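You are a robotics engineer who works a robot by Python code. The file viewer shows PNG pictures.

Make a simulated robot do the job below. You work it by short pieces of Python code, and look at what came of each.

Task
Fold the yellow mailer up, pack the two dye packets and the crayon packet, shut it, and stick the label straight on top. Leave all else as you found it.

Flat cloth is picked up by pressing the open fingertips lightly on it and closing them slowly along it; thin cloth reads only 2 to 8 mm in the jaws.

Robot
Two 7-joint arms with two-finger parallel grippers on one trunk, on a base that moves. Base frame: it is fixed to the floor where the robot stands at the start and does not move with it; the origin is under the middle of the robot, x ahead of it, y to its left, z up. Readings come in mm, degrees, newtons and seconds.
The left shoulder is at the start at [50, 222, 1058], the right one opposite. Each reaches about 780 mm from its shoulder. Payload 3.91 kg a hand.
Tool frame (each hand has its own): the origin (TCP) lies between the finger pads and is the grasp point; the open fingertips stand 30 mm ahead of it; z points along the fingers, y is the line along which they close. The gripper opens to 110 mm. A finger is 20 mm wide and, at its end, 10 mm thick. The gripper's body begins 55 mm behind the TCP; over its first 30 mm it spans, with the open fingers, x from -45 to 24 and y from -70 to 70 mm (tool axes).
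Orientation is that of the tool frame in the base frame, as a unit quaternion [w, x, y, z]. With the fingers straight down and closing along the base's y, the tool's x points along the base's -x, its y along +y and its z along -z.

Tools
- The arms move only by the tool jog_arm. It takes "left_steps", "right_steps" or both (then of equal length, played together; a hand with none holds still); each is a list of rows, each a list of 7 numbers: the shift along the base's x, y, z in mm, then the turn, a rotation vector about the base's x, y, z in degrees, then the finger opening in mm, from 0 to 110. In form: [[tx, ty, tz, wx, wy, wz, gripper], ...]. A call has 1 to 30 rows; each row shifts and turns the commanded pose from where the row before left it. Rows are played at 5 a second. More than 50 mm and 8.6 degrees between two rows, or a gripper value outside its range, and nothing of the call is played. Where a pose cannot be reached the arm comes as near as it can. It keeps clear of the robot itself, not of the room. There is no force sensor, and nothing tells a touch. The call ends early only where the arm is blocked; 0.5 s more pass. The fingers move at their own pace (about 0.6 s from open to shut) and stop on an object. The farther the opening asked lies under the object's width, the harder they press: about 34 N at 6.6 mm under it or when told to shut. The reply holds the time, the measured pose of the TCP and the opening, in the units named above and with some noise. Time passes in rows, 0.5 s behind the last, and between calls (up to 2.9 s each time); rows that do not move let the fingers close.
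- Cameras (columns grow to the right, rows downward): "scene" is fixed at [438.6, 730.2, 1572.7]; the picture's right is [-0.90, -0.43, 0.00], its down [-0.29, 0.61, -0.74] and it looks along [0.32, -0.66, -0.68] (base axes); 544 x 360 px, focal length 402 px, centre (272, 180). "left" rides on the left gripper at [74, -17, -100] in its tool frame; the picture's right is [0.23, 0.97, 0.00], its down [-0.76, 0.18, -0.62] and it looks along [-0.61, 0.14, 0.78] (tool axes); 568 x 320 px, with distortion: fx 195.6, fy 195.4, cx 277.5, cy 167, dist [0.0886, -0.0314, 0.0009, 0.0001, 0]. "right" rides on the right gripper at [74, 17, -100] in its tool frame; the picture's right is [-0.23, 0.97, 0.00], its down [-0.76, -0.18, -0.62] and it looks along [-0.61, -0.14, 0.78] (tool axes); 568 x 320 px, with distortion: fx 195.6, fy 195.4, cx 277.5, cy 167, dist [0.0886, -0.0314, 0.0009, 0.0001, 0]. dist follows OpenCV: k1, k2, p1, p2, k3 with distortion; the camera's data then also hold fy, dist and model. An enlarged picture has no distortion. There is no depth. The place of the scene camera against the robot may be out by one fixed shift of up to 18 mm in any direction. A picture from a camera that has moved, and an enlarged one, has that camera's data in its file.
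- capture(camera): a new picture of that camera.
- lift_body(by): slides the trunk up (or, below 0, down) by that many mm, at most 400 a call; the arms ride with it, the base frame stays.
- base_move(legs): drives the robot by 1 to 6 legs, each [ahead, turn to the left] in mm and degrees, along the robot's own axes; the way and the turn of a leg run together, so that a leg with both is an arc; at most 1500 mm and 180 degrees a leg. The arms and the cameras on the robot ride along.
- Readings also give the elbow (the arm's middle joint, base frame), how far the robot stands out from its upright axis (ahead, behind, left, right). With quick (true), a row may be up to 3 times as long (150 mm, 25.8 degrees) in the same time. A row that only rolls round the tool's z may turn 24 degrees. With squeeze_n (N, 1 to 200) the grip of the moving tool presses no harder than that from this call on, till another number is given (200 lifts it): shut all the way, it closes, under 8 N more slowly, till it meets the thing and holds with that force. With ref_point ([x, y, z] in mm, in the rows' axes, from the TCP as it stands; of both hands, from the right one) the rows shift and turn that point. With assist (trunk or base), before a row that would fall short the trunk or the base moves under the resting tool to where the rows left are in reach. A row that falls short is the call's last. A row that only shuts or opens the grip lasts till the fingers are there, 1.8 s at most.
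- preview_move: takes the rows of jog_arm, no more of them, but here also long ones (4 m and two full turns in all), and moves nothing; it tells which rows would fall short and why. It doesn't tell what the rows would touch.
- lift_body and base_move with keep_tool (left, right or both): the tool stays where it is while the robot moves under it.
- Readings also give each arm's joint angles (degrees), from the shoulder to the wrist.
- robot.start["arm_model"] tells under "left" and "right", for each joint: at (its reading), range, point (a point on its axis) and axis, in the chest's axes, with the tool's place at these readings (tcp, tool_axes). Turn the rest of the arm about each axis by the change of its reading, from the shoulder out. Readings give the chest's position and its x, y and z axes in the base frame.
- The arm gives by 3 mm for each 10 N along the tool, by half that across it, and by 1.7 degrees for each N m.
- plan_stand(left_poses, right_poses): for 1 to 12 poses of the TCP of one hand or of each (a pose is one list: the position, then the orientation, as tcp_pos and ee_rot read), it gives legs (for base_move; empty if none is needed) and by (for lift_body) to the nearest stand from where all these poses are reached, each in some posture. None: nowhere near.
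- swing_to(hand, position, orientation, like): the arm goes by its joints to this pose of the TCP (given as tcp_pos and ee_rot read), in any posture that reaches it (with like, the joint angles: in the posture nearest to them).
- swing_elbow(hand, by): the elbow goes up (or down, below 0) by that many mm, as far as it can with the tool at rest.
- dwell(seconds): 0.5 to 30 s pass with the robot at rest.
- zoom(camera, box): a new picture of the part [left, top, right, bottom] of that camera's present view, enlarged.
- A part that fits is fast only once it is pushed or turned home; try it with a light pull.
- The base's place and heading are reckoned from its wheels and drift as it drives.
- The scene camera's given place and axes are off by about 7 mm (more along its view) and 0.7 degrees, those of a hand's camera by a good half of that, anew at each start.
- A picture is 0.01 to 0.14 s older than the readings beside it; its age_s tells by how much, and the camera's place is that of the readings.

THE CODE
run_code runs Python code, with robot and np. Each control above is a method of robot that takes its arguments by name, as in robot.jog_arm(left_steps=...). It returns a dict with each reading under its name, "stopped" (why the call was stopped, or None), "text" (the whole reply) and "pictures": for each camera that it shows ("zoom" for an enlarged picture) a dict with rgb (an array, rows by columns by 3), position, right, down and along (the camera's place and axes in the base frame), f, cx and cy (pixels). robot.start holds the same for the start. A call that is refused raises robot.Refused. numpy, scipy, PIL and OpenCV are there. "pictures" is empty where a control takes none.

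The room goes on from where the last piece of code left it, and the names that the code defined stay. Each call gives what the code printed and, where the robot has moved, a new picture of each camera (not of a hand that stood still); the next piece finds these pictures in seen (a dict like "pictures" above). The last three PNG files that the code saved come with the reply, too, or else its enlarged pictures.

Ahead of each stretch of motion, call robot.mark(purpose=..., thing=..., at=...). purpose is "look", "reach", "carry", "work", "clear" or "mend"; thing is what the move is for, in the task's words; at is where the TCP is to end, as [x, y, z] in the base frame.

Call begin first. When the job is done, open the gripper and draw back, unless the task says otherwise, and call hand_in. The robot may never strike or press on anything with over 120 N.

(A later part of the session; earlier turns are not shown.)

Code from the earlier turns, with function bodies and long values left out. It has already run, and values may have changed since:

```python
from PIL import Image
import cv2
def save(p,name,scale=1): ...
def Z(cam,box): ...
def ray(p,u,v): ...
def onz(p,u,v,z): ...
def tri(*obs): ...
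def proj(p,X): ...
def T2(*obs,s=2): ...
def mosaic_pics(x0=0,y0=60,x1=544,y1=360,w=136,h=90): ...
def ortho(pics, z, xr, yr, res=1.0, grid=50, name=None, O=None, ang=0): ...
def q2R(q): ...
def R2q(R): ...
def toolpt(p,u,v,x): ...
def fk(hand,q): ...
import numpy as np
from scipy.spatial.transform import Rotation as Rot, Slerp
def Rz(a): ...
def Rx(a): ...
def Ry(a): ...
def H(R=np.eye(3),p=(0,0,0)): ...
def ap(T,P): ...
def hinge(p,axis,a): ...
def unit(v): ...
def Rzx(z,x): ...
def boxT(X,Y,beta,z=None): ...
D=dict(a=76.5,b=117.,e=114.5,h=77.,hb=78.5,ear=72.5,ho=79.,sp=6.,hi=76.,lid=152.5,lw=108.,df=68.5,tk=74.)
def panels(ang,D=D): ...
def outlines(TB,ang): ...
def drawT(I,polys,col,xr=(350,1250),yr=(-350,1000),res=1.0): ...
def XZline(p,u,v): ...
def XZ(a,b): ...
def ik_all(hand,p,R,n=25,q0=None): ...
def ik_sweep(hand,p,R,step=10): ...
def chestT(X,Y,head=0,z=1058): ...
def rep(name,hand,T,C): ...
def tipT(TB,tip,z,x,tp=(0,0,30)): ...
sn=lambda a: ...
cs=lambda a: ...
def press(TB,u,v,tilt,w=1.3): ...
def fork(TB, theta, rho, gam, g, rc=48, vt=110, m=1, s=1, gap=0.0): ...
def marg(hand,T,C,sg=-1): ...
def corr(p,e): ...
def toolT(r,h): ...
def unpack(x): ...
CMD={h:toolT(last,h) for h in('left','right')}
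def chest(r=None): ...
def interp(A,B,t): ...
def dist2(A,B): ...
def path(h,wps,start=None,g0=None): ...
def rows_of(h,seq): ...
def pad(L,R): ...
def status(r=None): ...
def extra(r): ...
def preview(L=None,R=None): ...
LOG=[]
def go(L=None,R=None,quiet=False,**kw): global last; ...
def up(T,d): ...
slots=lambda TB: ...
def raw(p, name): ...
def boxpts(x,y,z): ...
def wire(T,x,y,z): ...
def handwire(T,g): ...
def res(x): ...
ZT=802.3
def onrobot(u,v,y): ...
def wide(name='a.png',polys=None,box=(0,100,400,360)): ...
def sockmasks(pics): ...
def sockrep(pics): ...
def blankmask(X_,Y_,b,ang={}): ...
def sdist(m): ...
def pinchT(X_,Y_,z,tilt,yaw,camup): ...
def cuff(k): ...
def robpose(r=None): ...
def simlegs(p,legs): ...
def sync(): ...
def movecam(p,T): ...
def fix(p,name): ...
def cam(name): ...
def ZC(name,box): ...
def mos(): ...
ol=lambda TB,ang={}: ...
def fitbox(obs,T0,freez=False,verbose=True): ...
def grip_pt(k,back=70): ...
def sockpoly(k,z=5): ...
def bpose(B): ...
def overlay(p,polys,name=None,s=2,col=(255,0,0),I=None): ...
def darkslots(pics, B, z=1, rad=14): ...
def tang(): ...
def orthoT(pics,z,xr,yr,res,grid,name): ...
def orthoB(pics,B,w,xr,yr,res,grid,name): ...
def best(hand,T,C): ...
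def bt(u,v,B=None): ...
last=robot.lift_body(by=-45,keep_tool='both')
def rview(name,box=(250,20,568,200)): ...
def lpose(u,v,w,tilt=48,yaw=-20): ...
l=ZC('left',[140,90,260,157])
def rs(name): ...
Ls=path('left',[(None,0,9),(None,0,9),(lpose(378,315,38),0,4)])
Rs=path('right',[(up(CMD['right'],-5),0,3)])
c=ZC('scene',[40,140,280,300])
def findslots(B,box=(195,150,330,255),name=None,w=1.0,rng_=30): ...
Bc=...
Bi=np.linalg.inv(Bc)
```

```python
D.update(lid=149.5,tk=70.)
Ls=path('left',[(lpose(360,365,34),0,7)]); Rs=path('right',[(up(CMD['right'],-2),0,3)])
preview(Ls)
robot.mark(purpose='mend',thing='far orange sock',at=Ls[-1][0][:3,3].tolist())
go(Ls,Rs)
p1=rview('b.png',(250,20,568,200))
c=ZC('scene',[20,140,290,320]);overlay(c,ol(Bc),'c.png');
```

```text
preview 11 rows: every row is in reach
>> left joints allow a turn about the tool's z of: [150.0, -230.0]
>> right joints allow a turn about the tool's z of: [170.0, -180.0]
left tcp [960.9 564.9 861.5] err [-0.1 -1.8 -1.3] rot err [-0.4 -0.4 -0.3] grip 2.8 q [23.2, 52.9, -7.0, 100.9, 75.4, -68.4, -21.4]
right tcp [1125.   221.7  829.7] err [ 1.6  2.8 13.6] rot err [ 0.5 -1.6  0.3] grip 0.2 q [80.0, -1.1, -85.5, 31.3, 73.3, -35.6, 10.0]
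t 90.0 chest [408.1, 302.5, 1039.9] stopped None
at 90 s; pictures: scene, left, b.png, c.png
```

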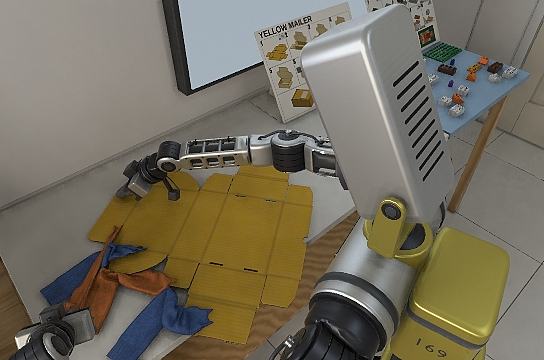

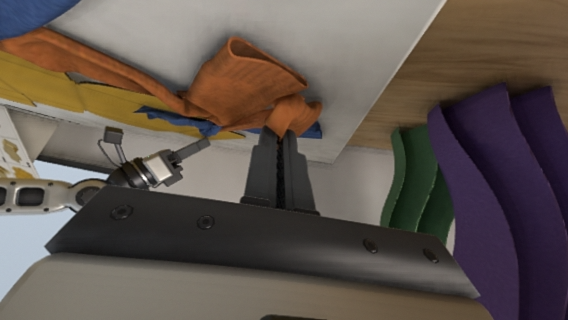

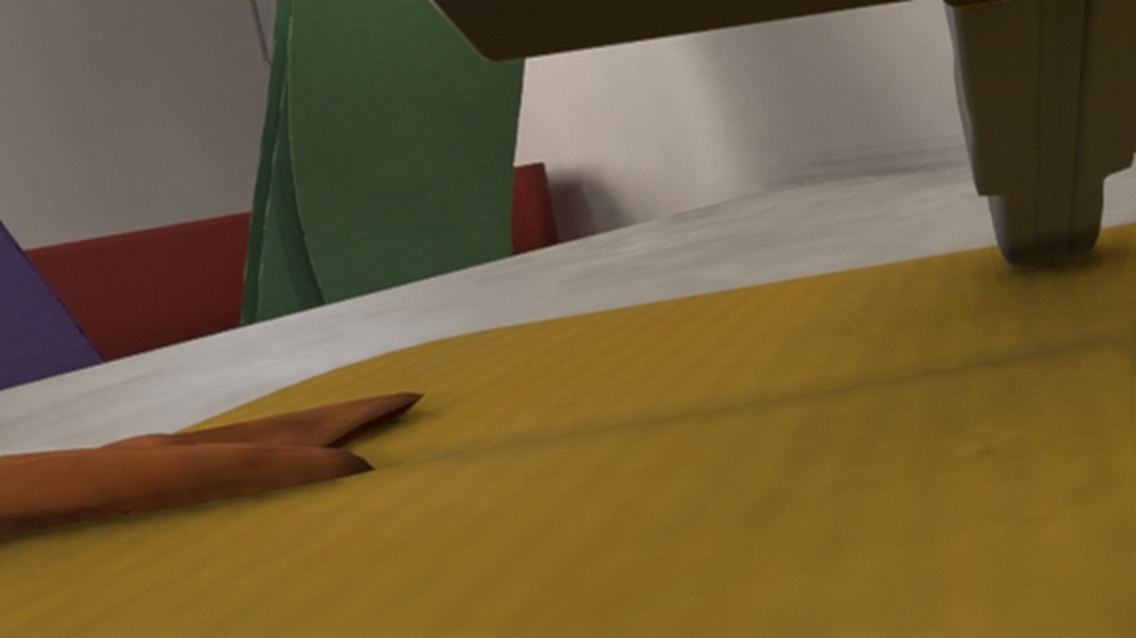

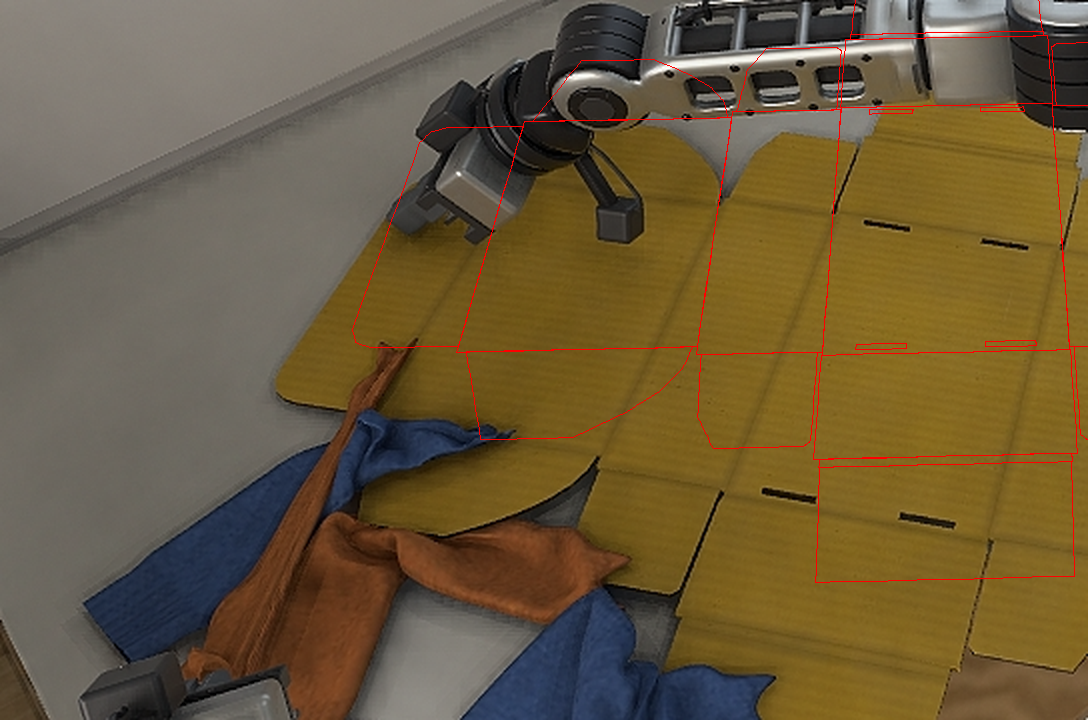

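```python
Bc=fitbox([(c,763,492,(56.3,111.5,1)),(c,815,499,(24.5,111.5,1)),(c,900,517,(-24.5,111.5,1)),(c,955,525,(-56.3,111.5,1)),(c,864,224,(56.3,-111.5,1)),(c,909,229,(24.5,-111.5,1)),(c,982,241,(-24.5,-111.5,1)),(c,1027,247,(-56.3,-111.5,1))],Bc); print(bpose(Bc))
Bi=np.linalg.inv(Bc)
print('fingers',ap(Bi,ap(toolT(last,'right'),(10,0,30))),'pinch',ap(Bi,ap(toolT(last,'left'),(10,0,30))))
orthoB(ZC('scene',[60,185,190,275]),Bc,3,(180,400),(-60,220),0.3,20,'a.png')
orthoT(mos(),ZT+3,(400,1200),(0,1000),0.8,50,'b.png');
```

```text
fit [ 25.5 123.4 -12.8   0. ] cost 0.5 max 0.6
[657.7 470.2  37.  803.3]
fingers [351.2 -50.8   0.1] pinch [271.9 307.9  31.8]
at 90 s; pictures: a.png, b.png
```

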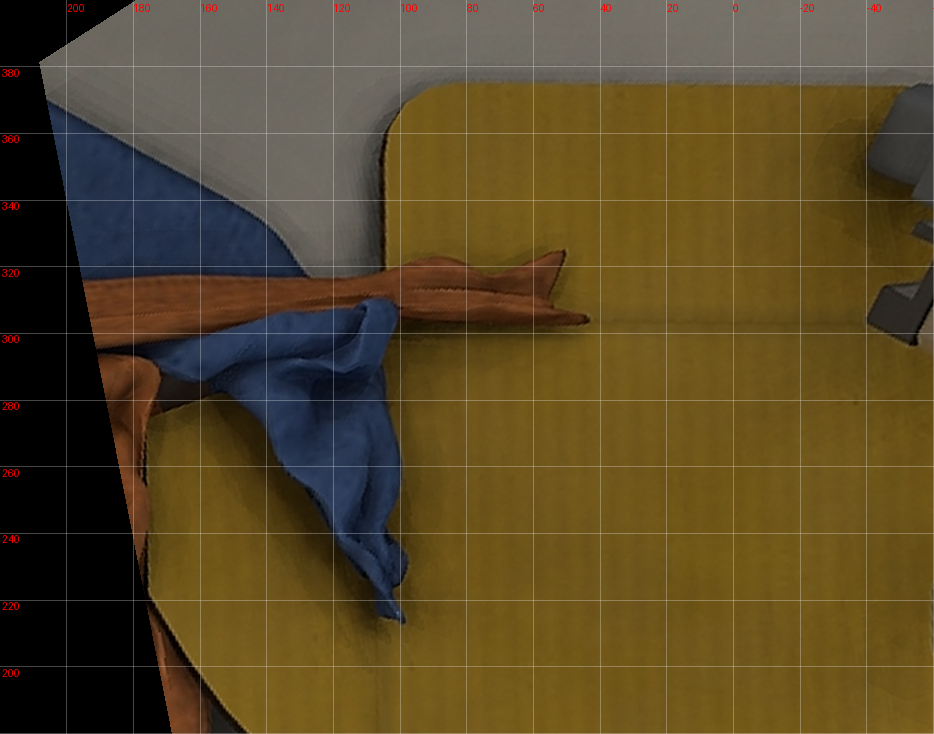

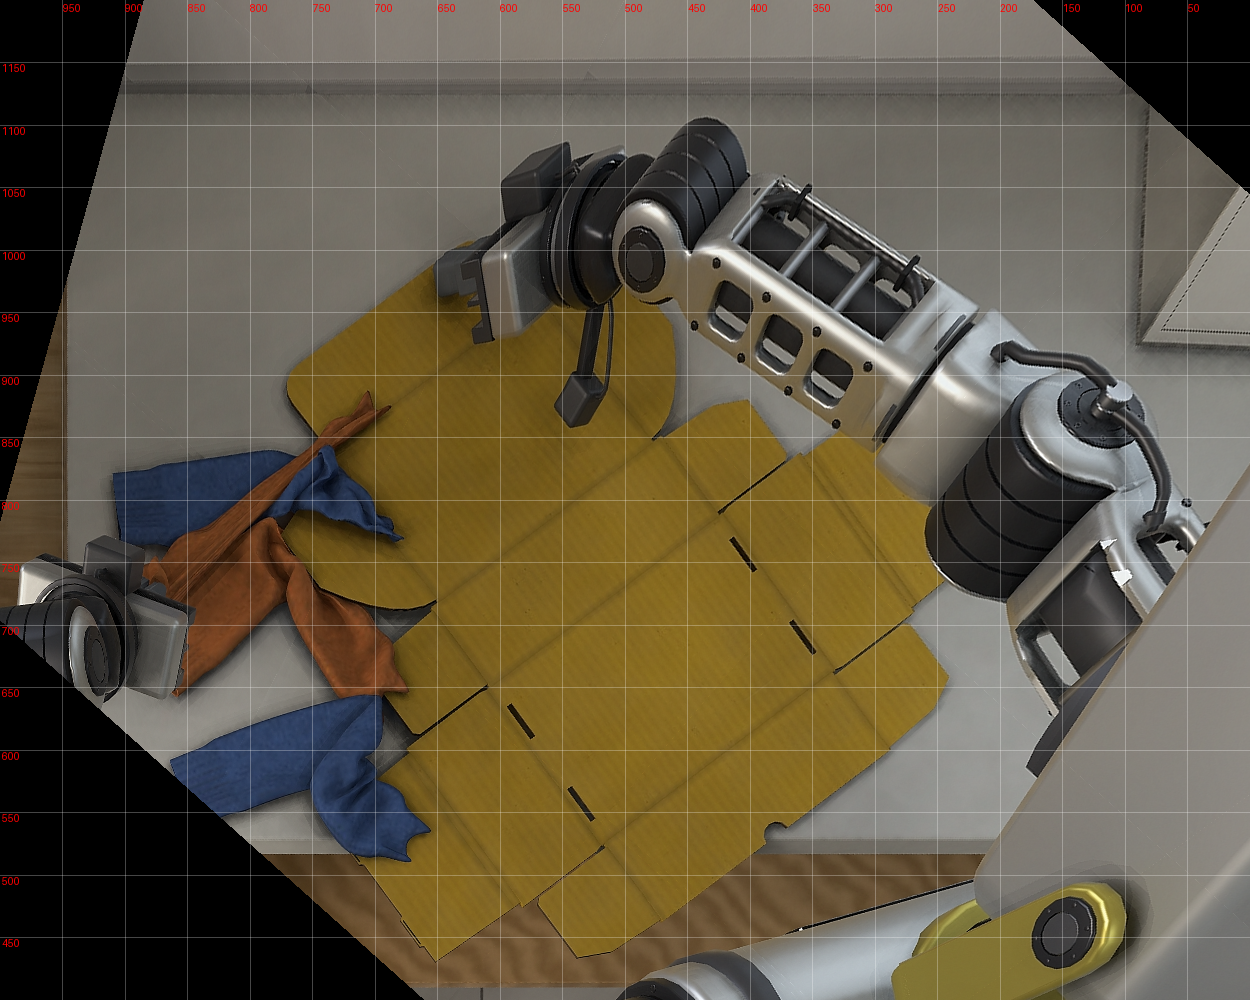

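```python
Rh=pinchT(*bt(308,22),ZT+1-10,44,42,False)
Lp=lpose(306,88,165,56,0)
Ls=path('left',[(lpose(290,235,80,50,-15),0,22),(Lp,0,22)])
Rs=path('right',[(None,0,9)]*3+[(up(CMD['right'],28),0,14),(up(Rh,28),0,22),(up(Rh,11),0,10),(Rh,0,5)])
preview(Ls,Rs); print(len(Ls),len(Rs))
robot.mark(purpose='mend',thing='far orange sock',at=Lp[:3,3].tolist())
go(Ls,Rs)
p1=rview('b.png',(230,30,548,210))
c=ZC('scene',[20,140,290,320]);overlay(c,ol(Bc),'c.png');
```

```text
preview 14 rows: every row is in reach
13 14
>> left joints allow a turn about the tool's z of: [250.0, -170.0]
>> right joints allow a turn about the tool's z of: [170.0, -210.0]
left tcp [1043.1  356.6  991.1] err [-0.2 -0.7 -0.3] rot err [ 0.2  0.  -0.4] grip 2.8 q [59.8, 20.9, -32.7, 93.7, 31.5, -79.9, 21.3]
right tcp [1067.7  284.   832.8] err [ 0.7  1.9 12. ] rot err [ 0.3 -0.7 -0.1] grip 0.2 q [82.2, 1.9, -92.0, 53.3, 59.7, -44.7, 37.4]
t 93.7 chest [408.0, 301.8, 1040.7] stopped None
at 94 s; pictures: scene, right, left, b.png, c.png
```

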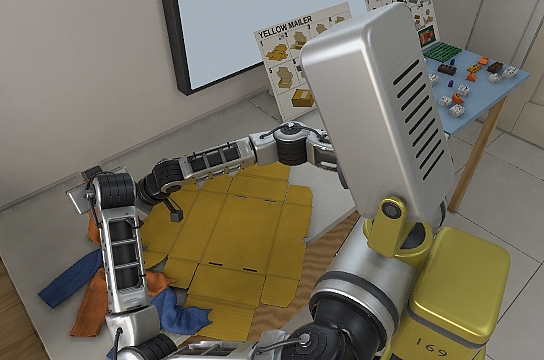

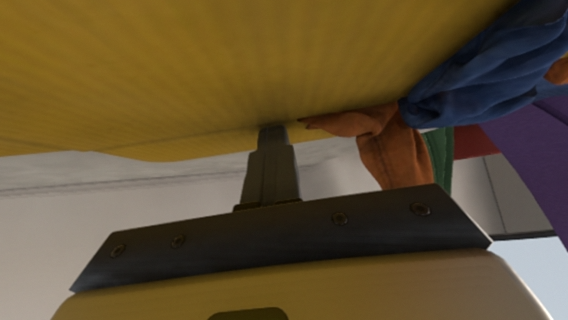

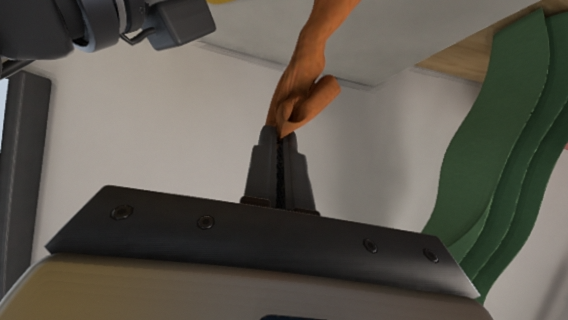

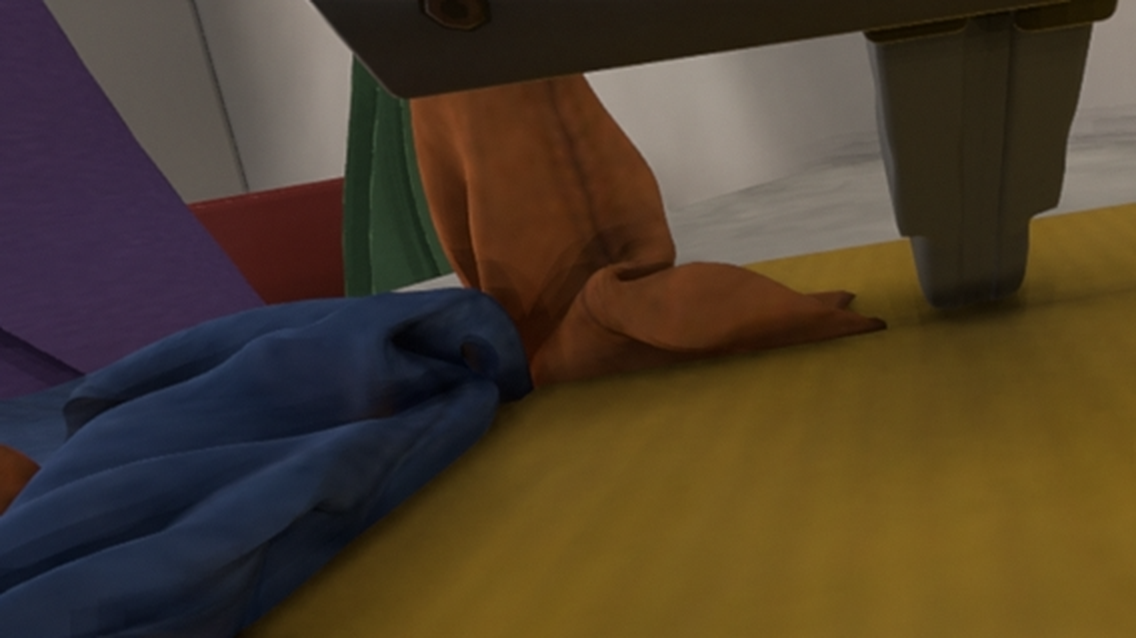

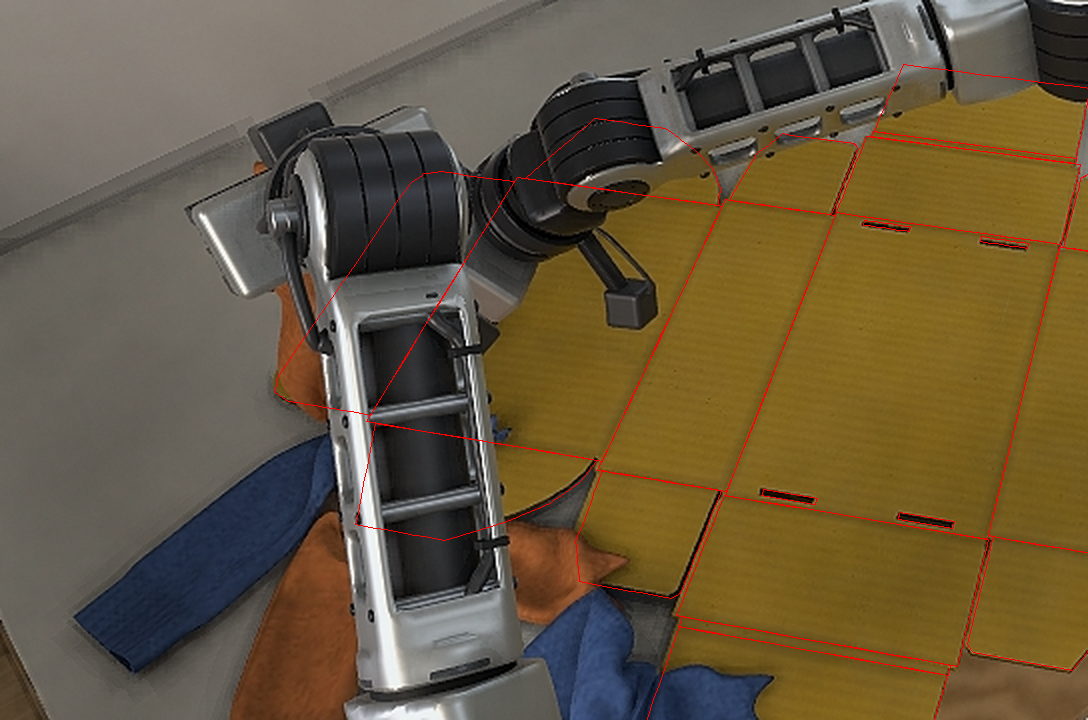

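```python
Ls=path('left',[(lpose(306,92,200,58,0),0,12),(lpose(306,92,250,60,0),0,7)])
go(Ls)
p1=rview('b.png',(230,30,548,210))
c=ZC('scene',[20,110,320,310]);overlay(c,ol(Bc),'c.png');
```

```text
>> left joints allow a turn about the tool's z of: [220.0, -180.0]
left tcp [1041.7  362.2 1072.3] err [ 1.   0.4 -2.7] rot err [0.3 0.3 0.2] grip 2.8 q [69.0, 19.5, -30.3, 92.1, 33.5, -85.1, 20.7]
right tcp [1068.2  283.9  838.5] err [ 1.2  1.8 17.7] rot err [ 0.7 -1.4 -0.1] grip 0.2 q [82.6, 2.2, -91.8, 54.0, 59.1, -44.6, 38.2]
t 98.1 chest [408.9, 301.5, 1041.8] stopped None
at 98 s; pictures: scene, right, left, b.png, c.png
```

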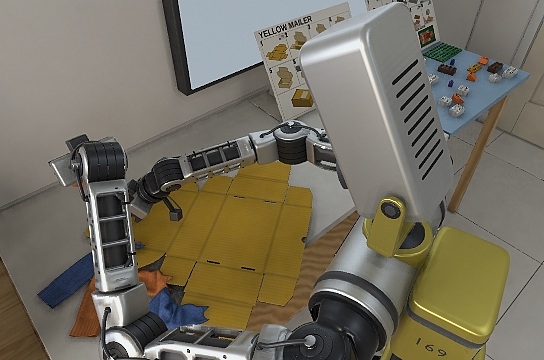

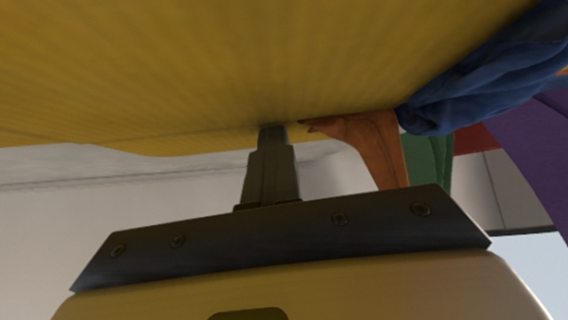

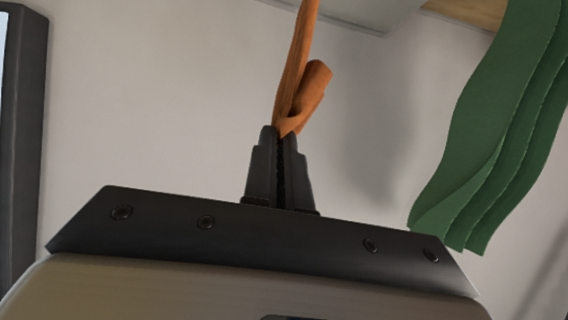

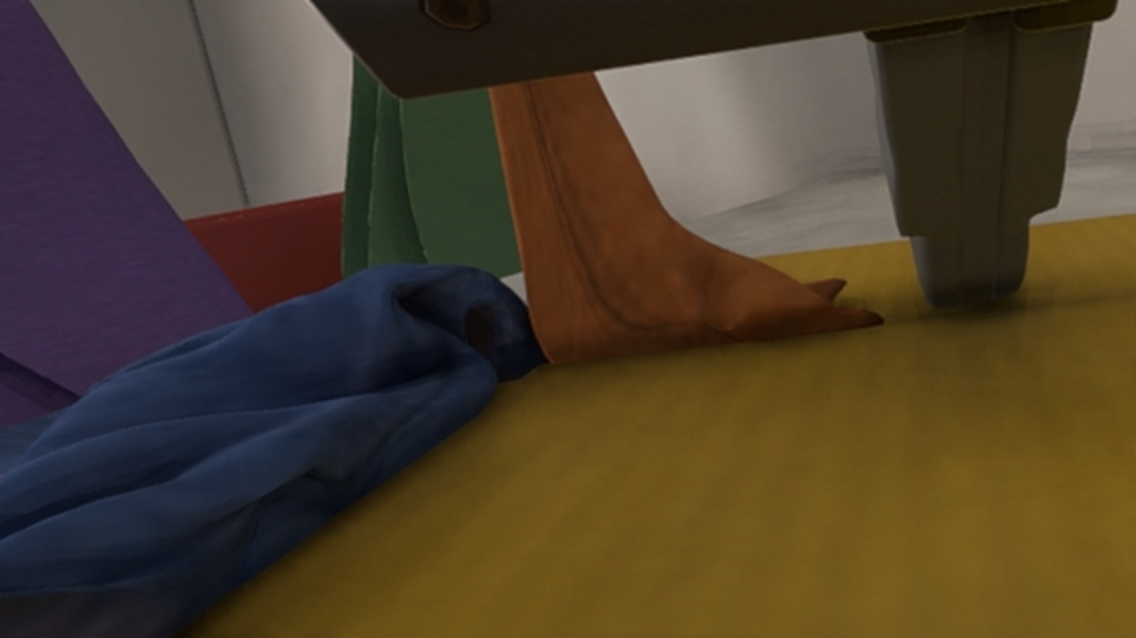

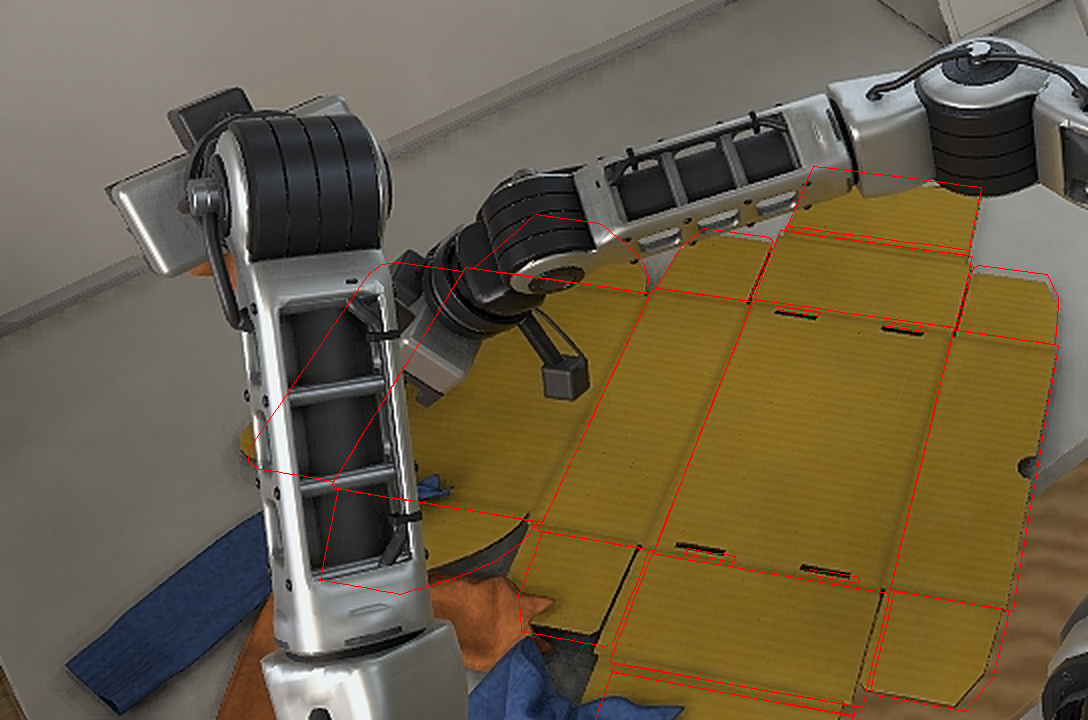

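```python
np.set_printoptions(precision=2)
def jac(hand,q,tp):
    p,R,pts,ax=fk(hand,q); P=p+R@np.array(tp)
    return np.array([np.cross(ax[i],P-pts[i]) for i in range(7)])/1000, R
for r in LOG[-9:]:
    for h in('right',):
        q=np.array(r[h+'_joint angles']);p,R,_,_=fk(h,q);Tm=np.linalg.inv(chest(r))@toolT(r,h)
        print(r['t'],q,'fk-meas',p-Tm[:3,3],'rot',np.degrees(Rot.from_matrix(R@Tm[:3,:3].T).as_rotvec()))
J,R=jac('right',LOG[-1]['right_joint angles'],(10,0,30));print('lever z right',J[:,2],'x',J[:,0],'y',J[:,1]); print(np.array(LOG[-1]['right_joint angles'])-LOG[-2]['right_joint angles'])
J,R=jac('right',LOG[-7]['right_joint angles'],(10,0,30));print('lever z right',J[:,2],'x',J[:,0],'y',J[:,1]); print(LOG[-7]['t'],np.array(LOG[-7]['right_joint angles'])-LOG[-6]['right_joint angles'])
J,R=jac('left',LOG[-1]['left_joint angles'],(0,0,25));print('lever z left',J[:,2])
np.set_printoptions(precision=1)
```

```text
52.1 [ 80.2 -11.7 -89.2  55.3  75.8 -41.8   6.9] fk-meas [-1.23 -0.03  0.03] rot [-0.02  0.06  0.03]
71.7 [ 80.4  -0.7 -85.9  32.1  73.3 -36.7  10.7] fk-meas [0.97 0.08 0.46] rot [-0.05 -0.13 -0.16]
76.7 [ 81.    0.  -85.8  33.3  72.9 -36.5  11.5] fk-meas [ 0.91 -0.25  1.87] rot [-0.08 -0.05 -0.14]
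80.7 [ 80.3  -0.7 -85.9  32.2  73.3 -36.6  10.7] fk-meas [ 0.2   1.7  -1.82] rot [-0.03  0.07 -0.04]
84.7 [ 80.3  -0.7 -85.9  32.2  73.3 -36.7  10.7] fk-meas [ 0.02 -0.38  0.39] rot [0.01 0.08 0.09]
87.2 [ 80.1  -1.4 -85.5  30.8  73.5 -35.9   9.8] fk-meas [-0.29  0.21  0.56] rot [ 0.05 -0.04 -0.02]
90.0 [ 80.   -1.1 -85.5  31.3  73.3 -35.6  10. ] fk-meas [1.28 0.53 2.37] rot [ 0.1  -0.06 -0.06]
93.7 [ 82.2   1.9 -92.   53.3  59.7 -44.7  37.4] fk-meas [ 0.59 -0.13 -1.07] rot [ 0.   -0.01  0.  ]
98.1 [ 82.6   2.2 -91.8  54.   59.1 -44.6  38.2] fk-meas [ 1.57  0.44 -0.14] rot [-0.    0.01 -0.05]
lever z right [ 0.62 -0.04  0.31  0.03 -0.06  0.12  0.  ] x [ 0.23  0.29  0.05 -0.28 -0.12  0.05 -0.  ] y [ 0.   -0.65  0.15  0.35  0.08  0.18  0.01]
[ 0.4  0.3  0.2  0.7 -0.6  0.1  0.8]
lever z right [ 0.69 -0.04  0.23  0.06 -0.02  0.16  0.  ] x [ 0.23  0.23  0.04 -0.2  -0.08  0.11 -0.  ] y [ 0.   -0.71  0.12  0.41  0.11  0.11  0.01]
76.7 [ 0.7  0.7  0.1  1.1 -0.4  0.1  0.8]
lever z left [ 0.59 -0.03  0.28  0.25 -0.07  0.17 -0.  ]
at 98 s; pictures: none, as the robot has not moved
```

```python
Rh=pinchT(*bt(285,78),ZT+1-6,42,45,False)
Ls=path('left',[(lpose(312,95,185,57,0),0,22)]); Ls+= [Ls[-1]]*7
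Rs=path('right',[(None,0,9)]*2+[(up(CMD['right'],32),0,16),(up(Rh,28),0,22),(up(Rh,11),0,10),(Rh,0,5)])
preview(Ls,Rs); print(len(Ls),len(Rs))
go(Ls,Rs)
p1=rview('a.png',(130,30,448,210))
go(path('left',[(lpose(310,92,215,58,0),0,12),(lpose(310,92,270,60,0),0,7)]))
p1=rview('b.png',(130,30,448,210))
```

```text
preview 12 rows: every row is in reach
10 12
>> left joints allow a turn about the tool's z of: [220.0, -180.0]
>> right joints allow a turn about the tool's z of: [160.0, -220.0]
left tcp [1048.3  367.4 1008.9] err [ 1.3  1.6 -2.1] rot err [ 0.  -0.2  0. ] grip 2.8 q [61.6, 21.2, -31.1, 93.1, 32.3, -80.5, 20.2]
right tcp [1032.6  330.4  834.9] err [0.9 0.3 9.6] rot err [ 0.3 -0.8 -0. ] grip 0.2 q [83.3, -0.4, -93.3, 59.6, 58.2, -48.9, 42.7]
t 101.0 chest [408.6, 301.3, 1041.5] stopped None
>> left joints allow a turn about the tool's z of: [210.0, -190.0]
left tcp [1049.7  363.2 1086.3] err [ 5.1  0.4 -8.7] rot err [ 0.7  1.1 -0. ] grip 2.8 q [72.5, 18.2, -29.7, 88.3, 34.6, -86.6, 18.9]
right tcp [1033.2  331.4  841.4] err [ 1.5  1.3 16.1] rot err [ 0.6 -1.5  0.3] grip 0.2 q [85.3, -0.2, -94.8, 60.4, 59.4, -48.1, 43.9]
t 104.3 chest [408.9, 300.7, 1036.8] stopped None
at 104 s; pictures: scene, right, left, a.png, b.png
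```

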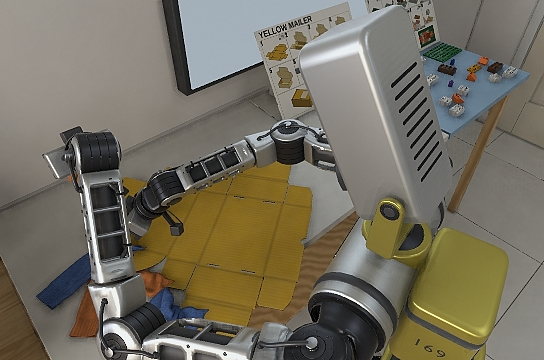

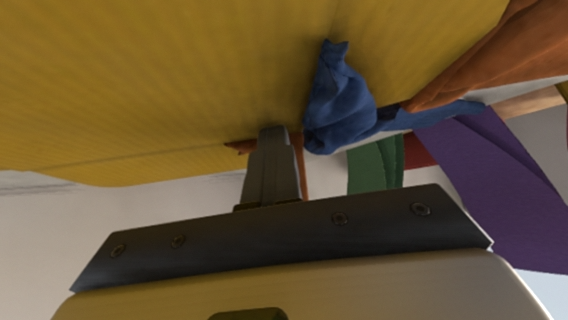

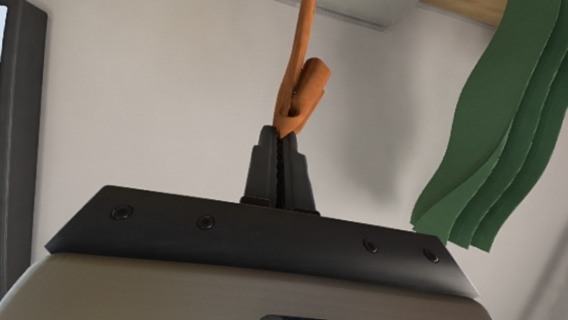

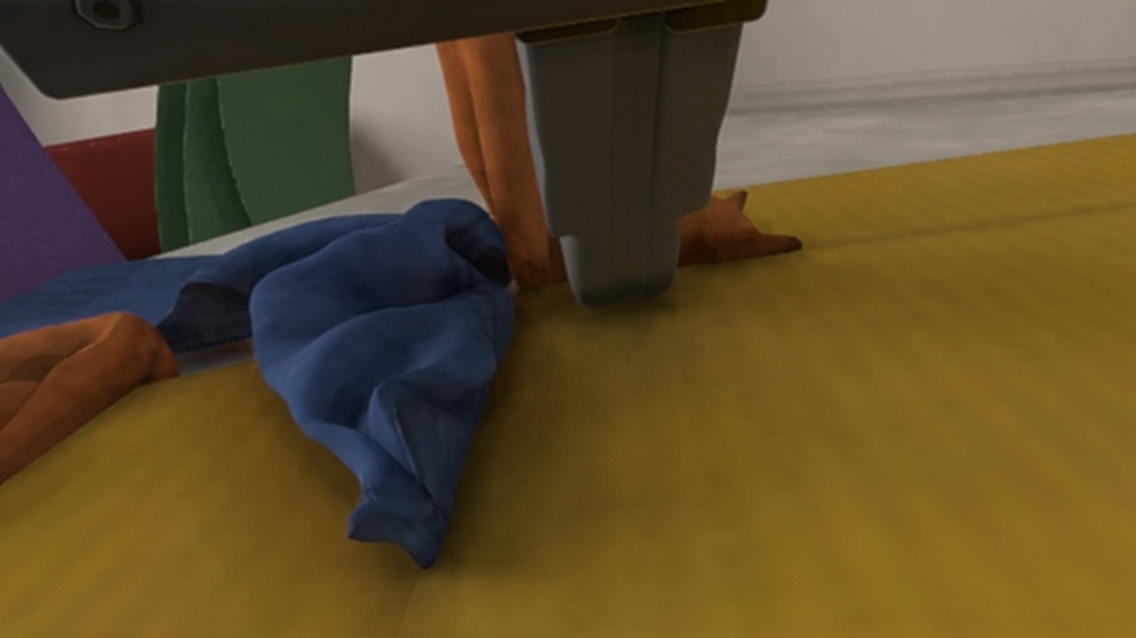

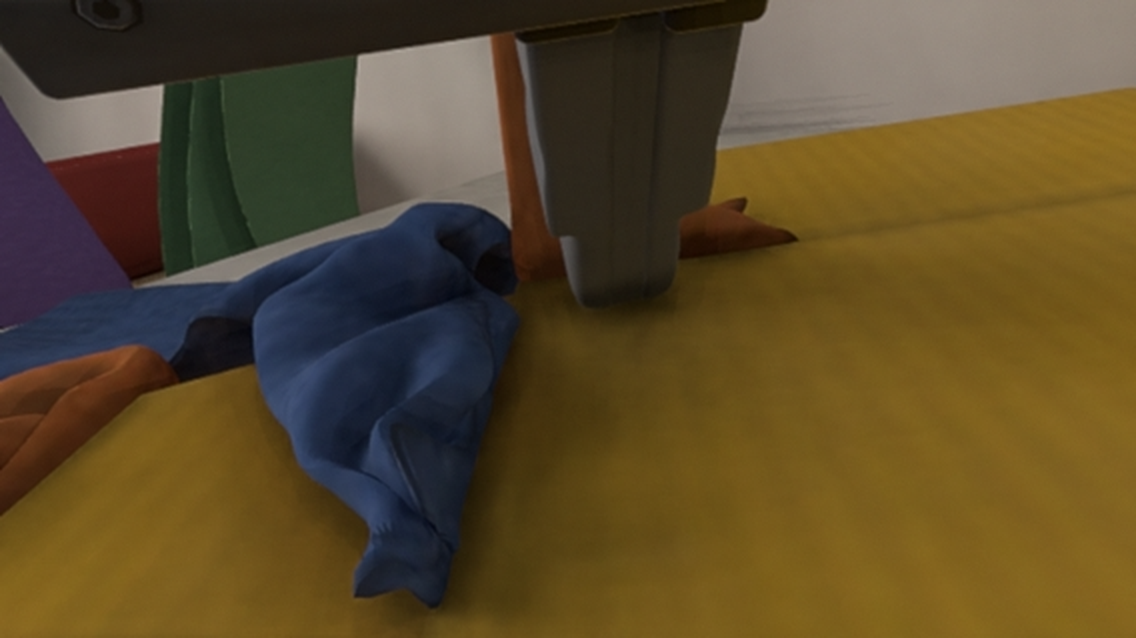

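```python
Rh=pinchT(*bt(272,52),ZT+1-11,42,45,False)
Ls=path('left',[(lpose(330,115,175,57,0),0,25),(lpose(385,170,125,54,5),0,22),(lpose(428,212,50,50,8),0,22)])
Ls+=[Ls[-1]]*1
Rs=path('right',[(None,0,9)]*3+[(up(CMD['right'],28),0,14),(up(Rh,30),0,18),(up(Rh,13),0,10),(Rh,0,5)])
print(len(Ls),len(Rs)); Ls,Rs,n=pad(Ls,Rs)
Ls=Ls+path('left',[(lpose(478,262,42,50,8),0,6)],start=Ls[-1][0],g0=0)
preview(Ls,Rs)
robot.mark(purpose='mend',thing='far orange sock',at=Ls[-1][0][:3,3].tolist())
go(Ls,Rs)
p1=rview('b.png',(180,30,498,210))
c=ZC('scene',[0,140,290,330]);overlay(c,ol(Bc),'c.png');
```

```text
15 12
preview 27 rows: every row is in reach
>> left joints allow a turn about the tool's z of: [170.0, -220.0]
>> right joints allow a turn about the tool's z of: [170.0, -220.0]
left tcp [1167.4  563.   868.2] err [-0.1 -3.  -2.1] rot err [-0.5  0.1 -0.6] grip 2.8 q [62.7, 27.2, -25.3, 47.5, 45.6, -55.4, -11.4]
right tcp [1026.8  307.   833.2] err [ 1.1  5.3 12.9] rot err [ 1.1 -1.7  0.6] grip 0.2 q [83.5, 5.4, -93.8, 66.2, 57.1, -47.6, 44.2]
t 111.2 chest [408.0, 301.1, 1039.5] stopped None
at 112 s; pictures: scene, right, left, b.png, c.png
```

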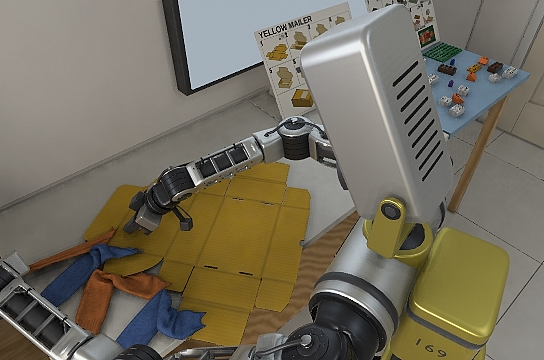

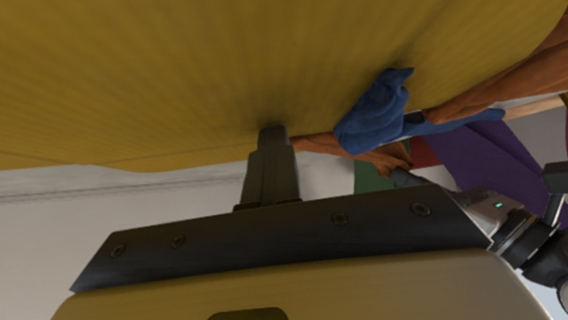

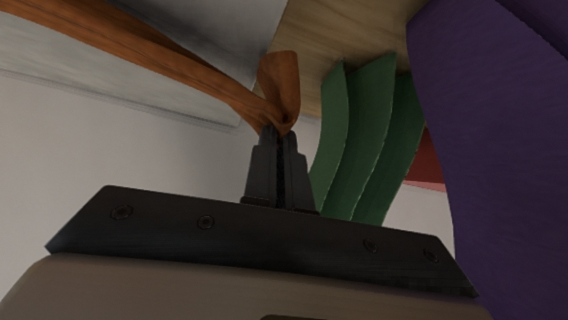

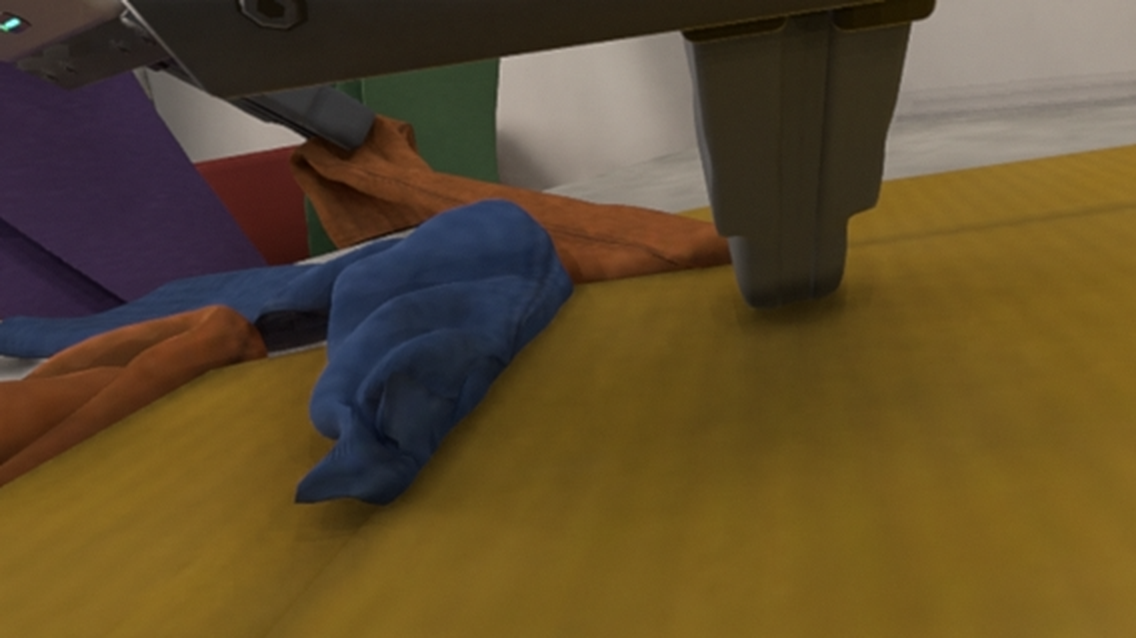

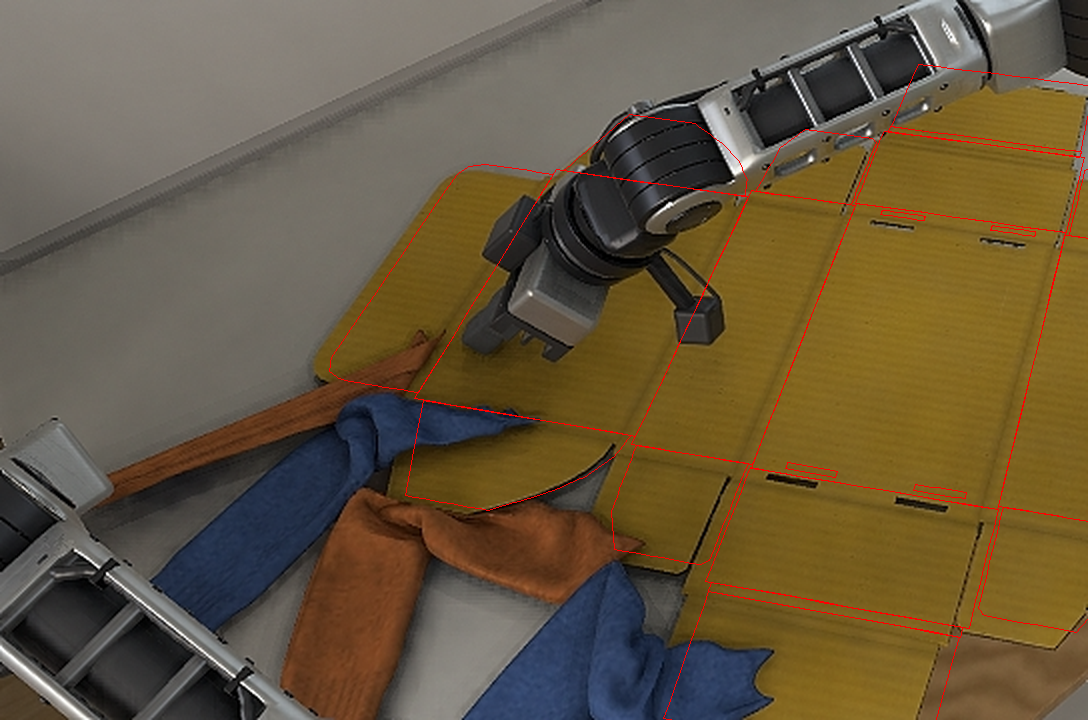

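```python
def slotfit(c,pts,B=None):
    key={'BL1':(56.3,111.5),'BL0':(24.5,111.5),'FL0':(-24.5,111.5),'FL1':(-56.3,111.5),'BR1':(56.3,-111.5),'BR0':(24.5,-111.5),'FR0':(-24.5,-111.5),'FR1':(-56.3,-111.5)}
    Bn=fitbox([(c,u,v,(*key[k],1)) for k,(u,v) in pts.items()],Bc if B is None else B); print(bpose(Bn)); return Bn
Bc=slotfit(c,dict(BL1=(767,478),BL0=(816,485),FL0=(896,501),FL1=(947,509),BR1=(871,223),BR0=(913,227),FR0=(981,240),FR1=(1025,245)))
beta=bpose(Bc)[2]
Rh=pinchT(*bt(334,58),ZT+1-9,43,beta,False)
print(best('right',Rh,chest()))
Ls=path('left',[(lpose(420,215,55,50,5),0,25),(lpose(350,245,70,50,-8),0,25),(lpose(305,255,62,48,-15),0,22)])
Rs=path('right',[(None,0,9)]*2+[(up(CMD['right'],40),30,20),(up(Rh,48),110,16),(None,110,9),(up(Rh,14),110,12),(Rh,110,5)])
print(len(Ls),len(Rs));preview(Ls,Rs)
robot.mark(purpose='mend',thing='far orange sock',at=lpose(305,345,40,48,-15)[:3,3].tolist())
go(Ls,Rs)
p1=rview('b.png',(230,30,548,210))
c=ZC('scene',[40,170,220,290]);overlay(c,ol(Bc),'c.png');
```

```text
fit [ 7.2 11.1 -0.9  0. ] cost 0.4 max 0.4
[656.8 483.5  36.  803.3]
(3, 19)
10 16
preview 16 rows: every row is in reach
>> left joints allow a turn about the tool's z of: [160.0, -250.0]
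>> right joints allow a turn about the tool's z of: [140.0, -200.0]
left tcp [1017.   531.3  888.7] err [ 2.   1.8 -2.1] rot err [ 0.  -0.3  0.1] grip 2.4 q [40.2, 45.7, -18.4, 92.9, 65.3, -70.7, -12.6]
right tcp [1090.1  333.3  832.1] err [ 0.6  0.9 10. ] rot err [-0.6 -1.1  0.1] grip 109.4 q [81.7, -19.0, -90.3, 22.0, 63.3, -44.0, 30.6]
t 118.6 chest [407.4, 302.7, 1041.9] stopped None
at 119 s; pictures: scene, right, left, b.png, c.png
```

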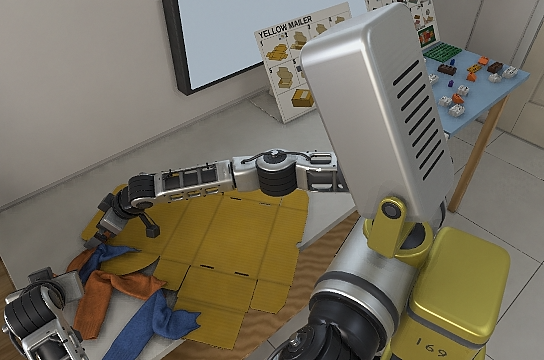

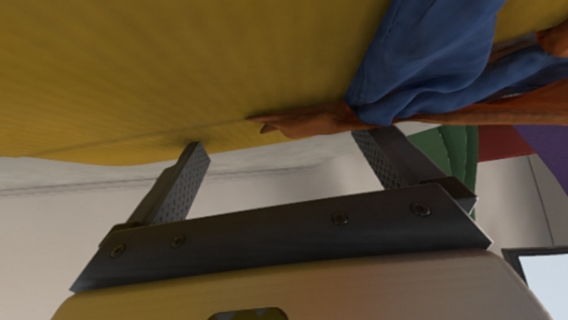

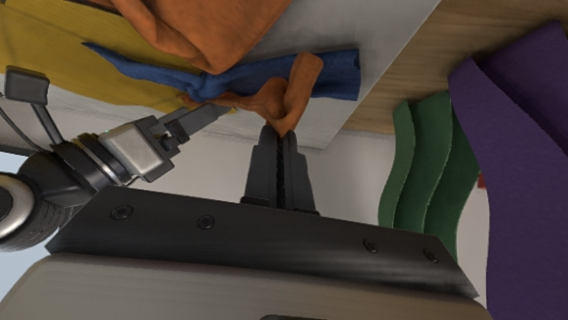

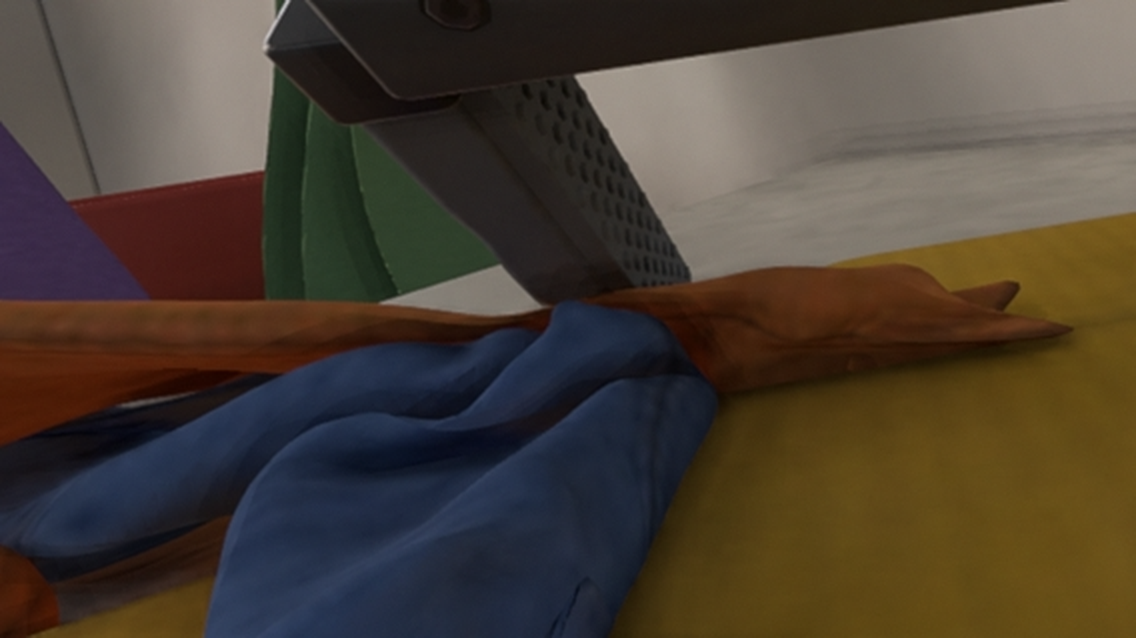

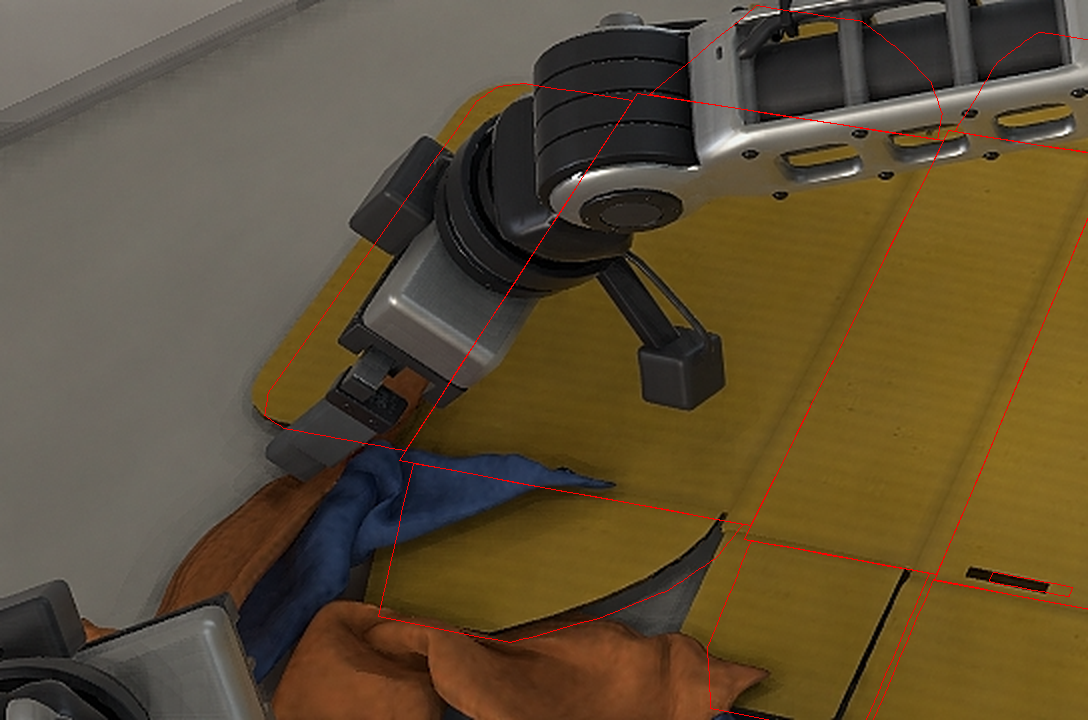

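```python
l=ZC('left',[150,65,270,132]);Image.fromarray(l['rgb']).resize((1136,638),Image.LANCZOS).rotate(180).save('a.png')
c=ZC('scene',[70,215,140,262]);save(c,'b.png',2)
l=ZC('left',[225,45,345,145]);Image.fromarray(l['rgb']).resize((1136,638),Image.LANCZOS).rotate(180).save('c.png')
```

```text
at 120 s; pictures: a.png, b.png, c.png
```

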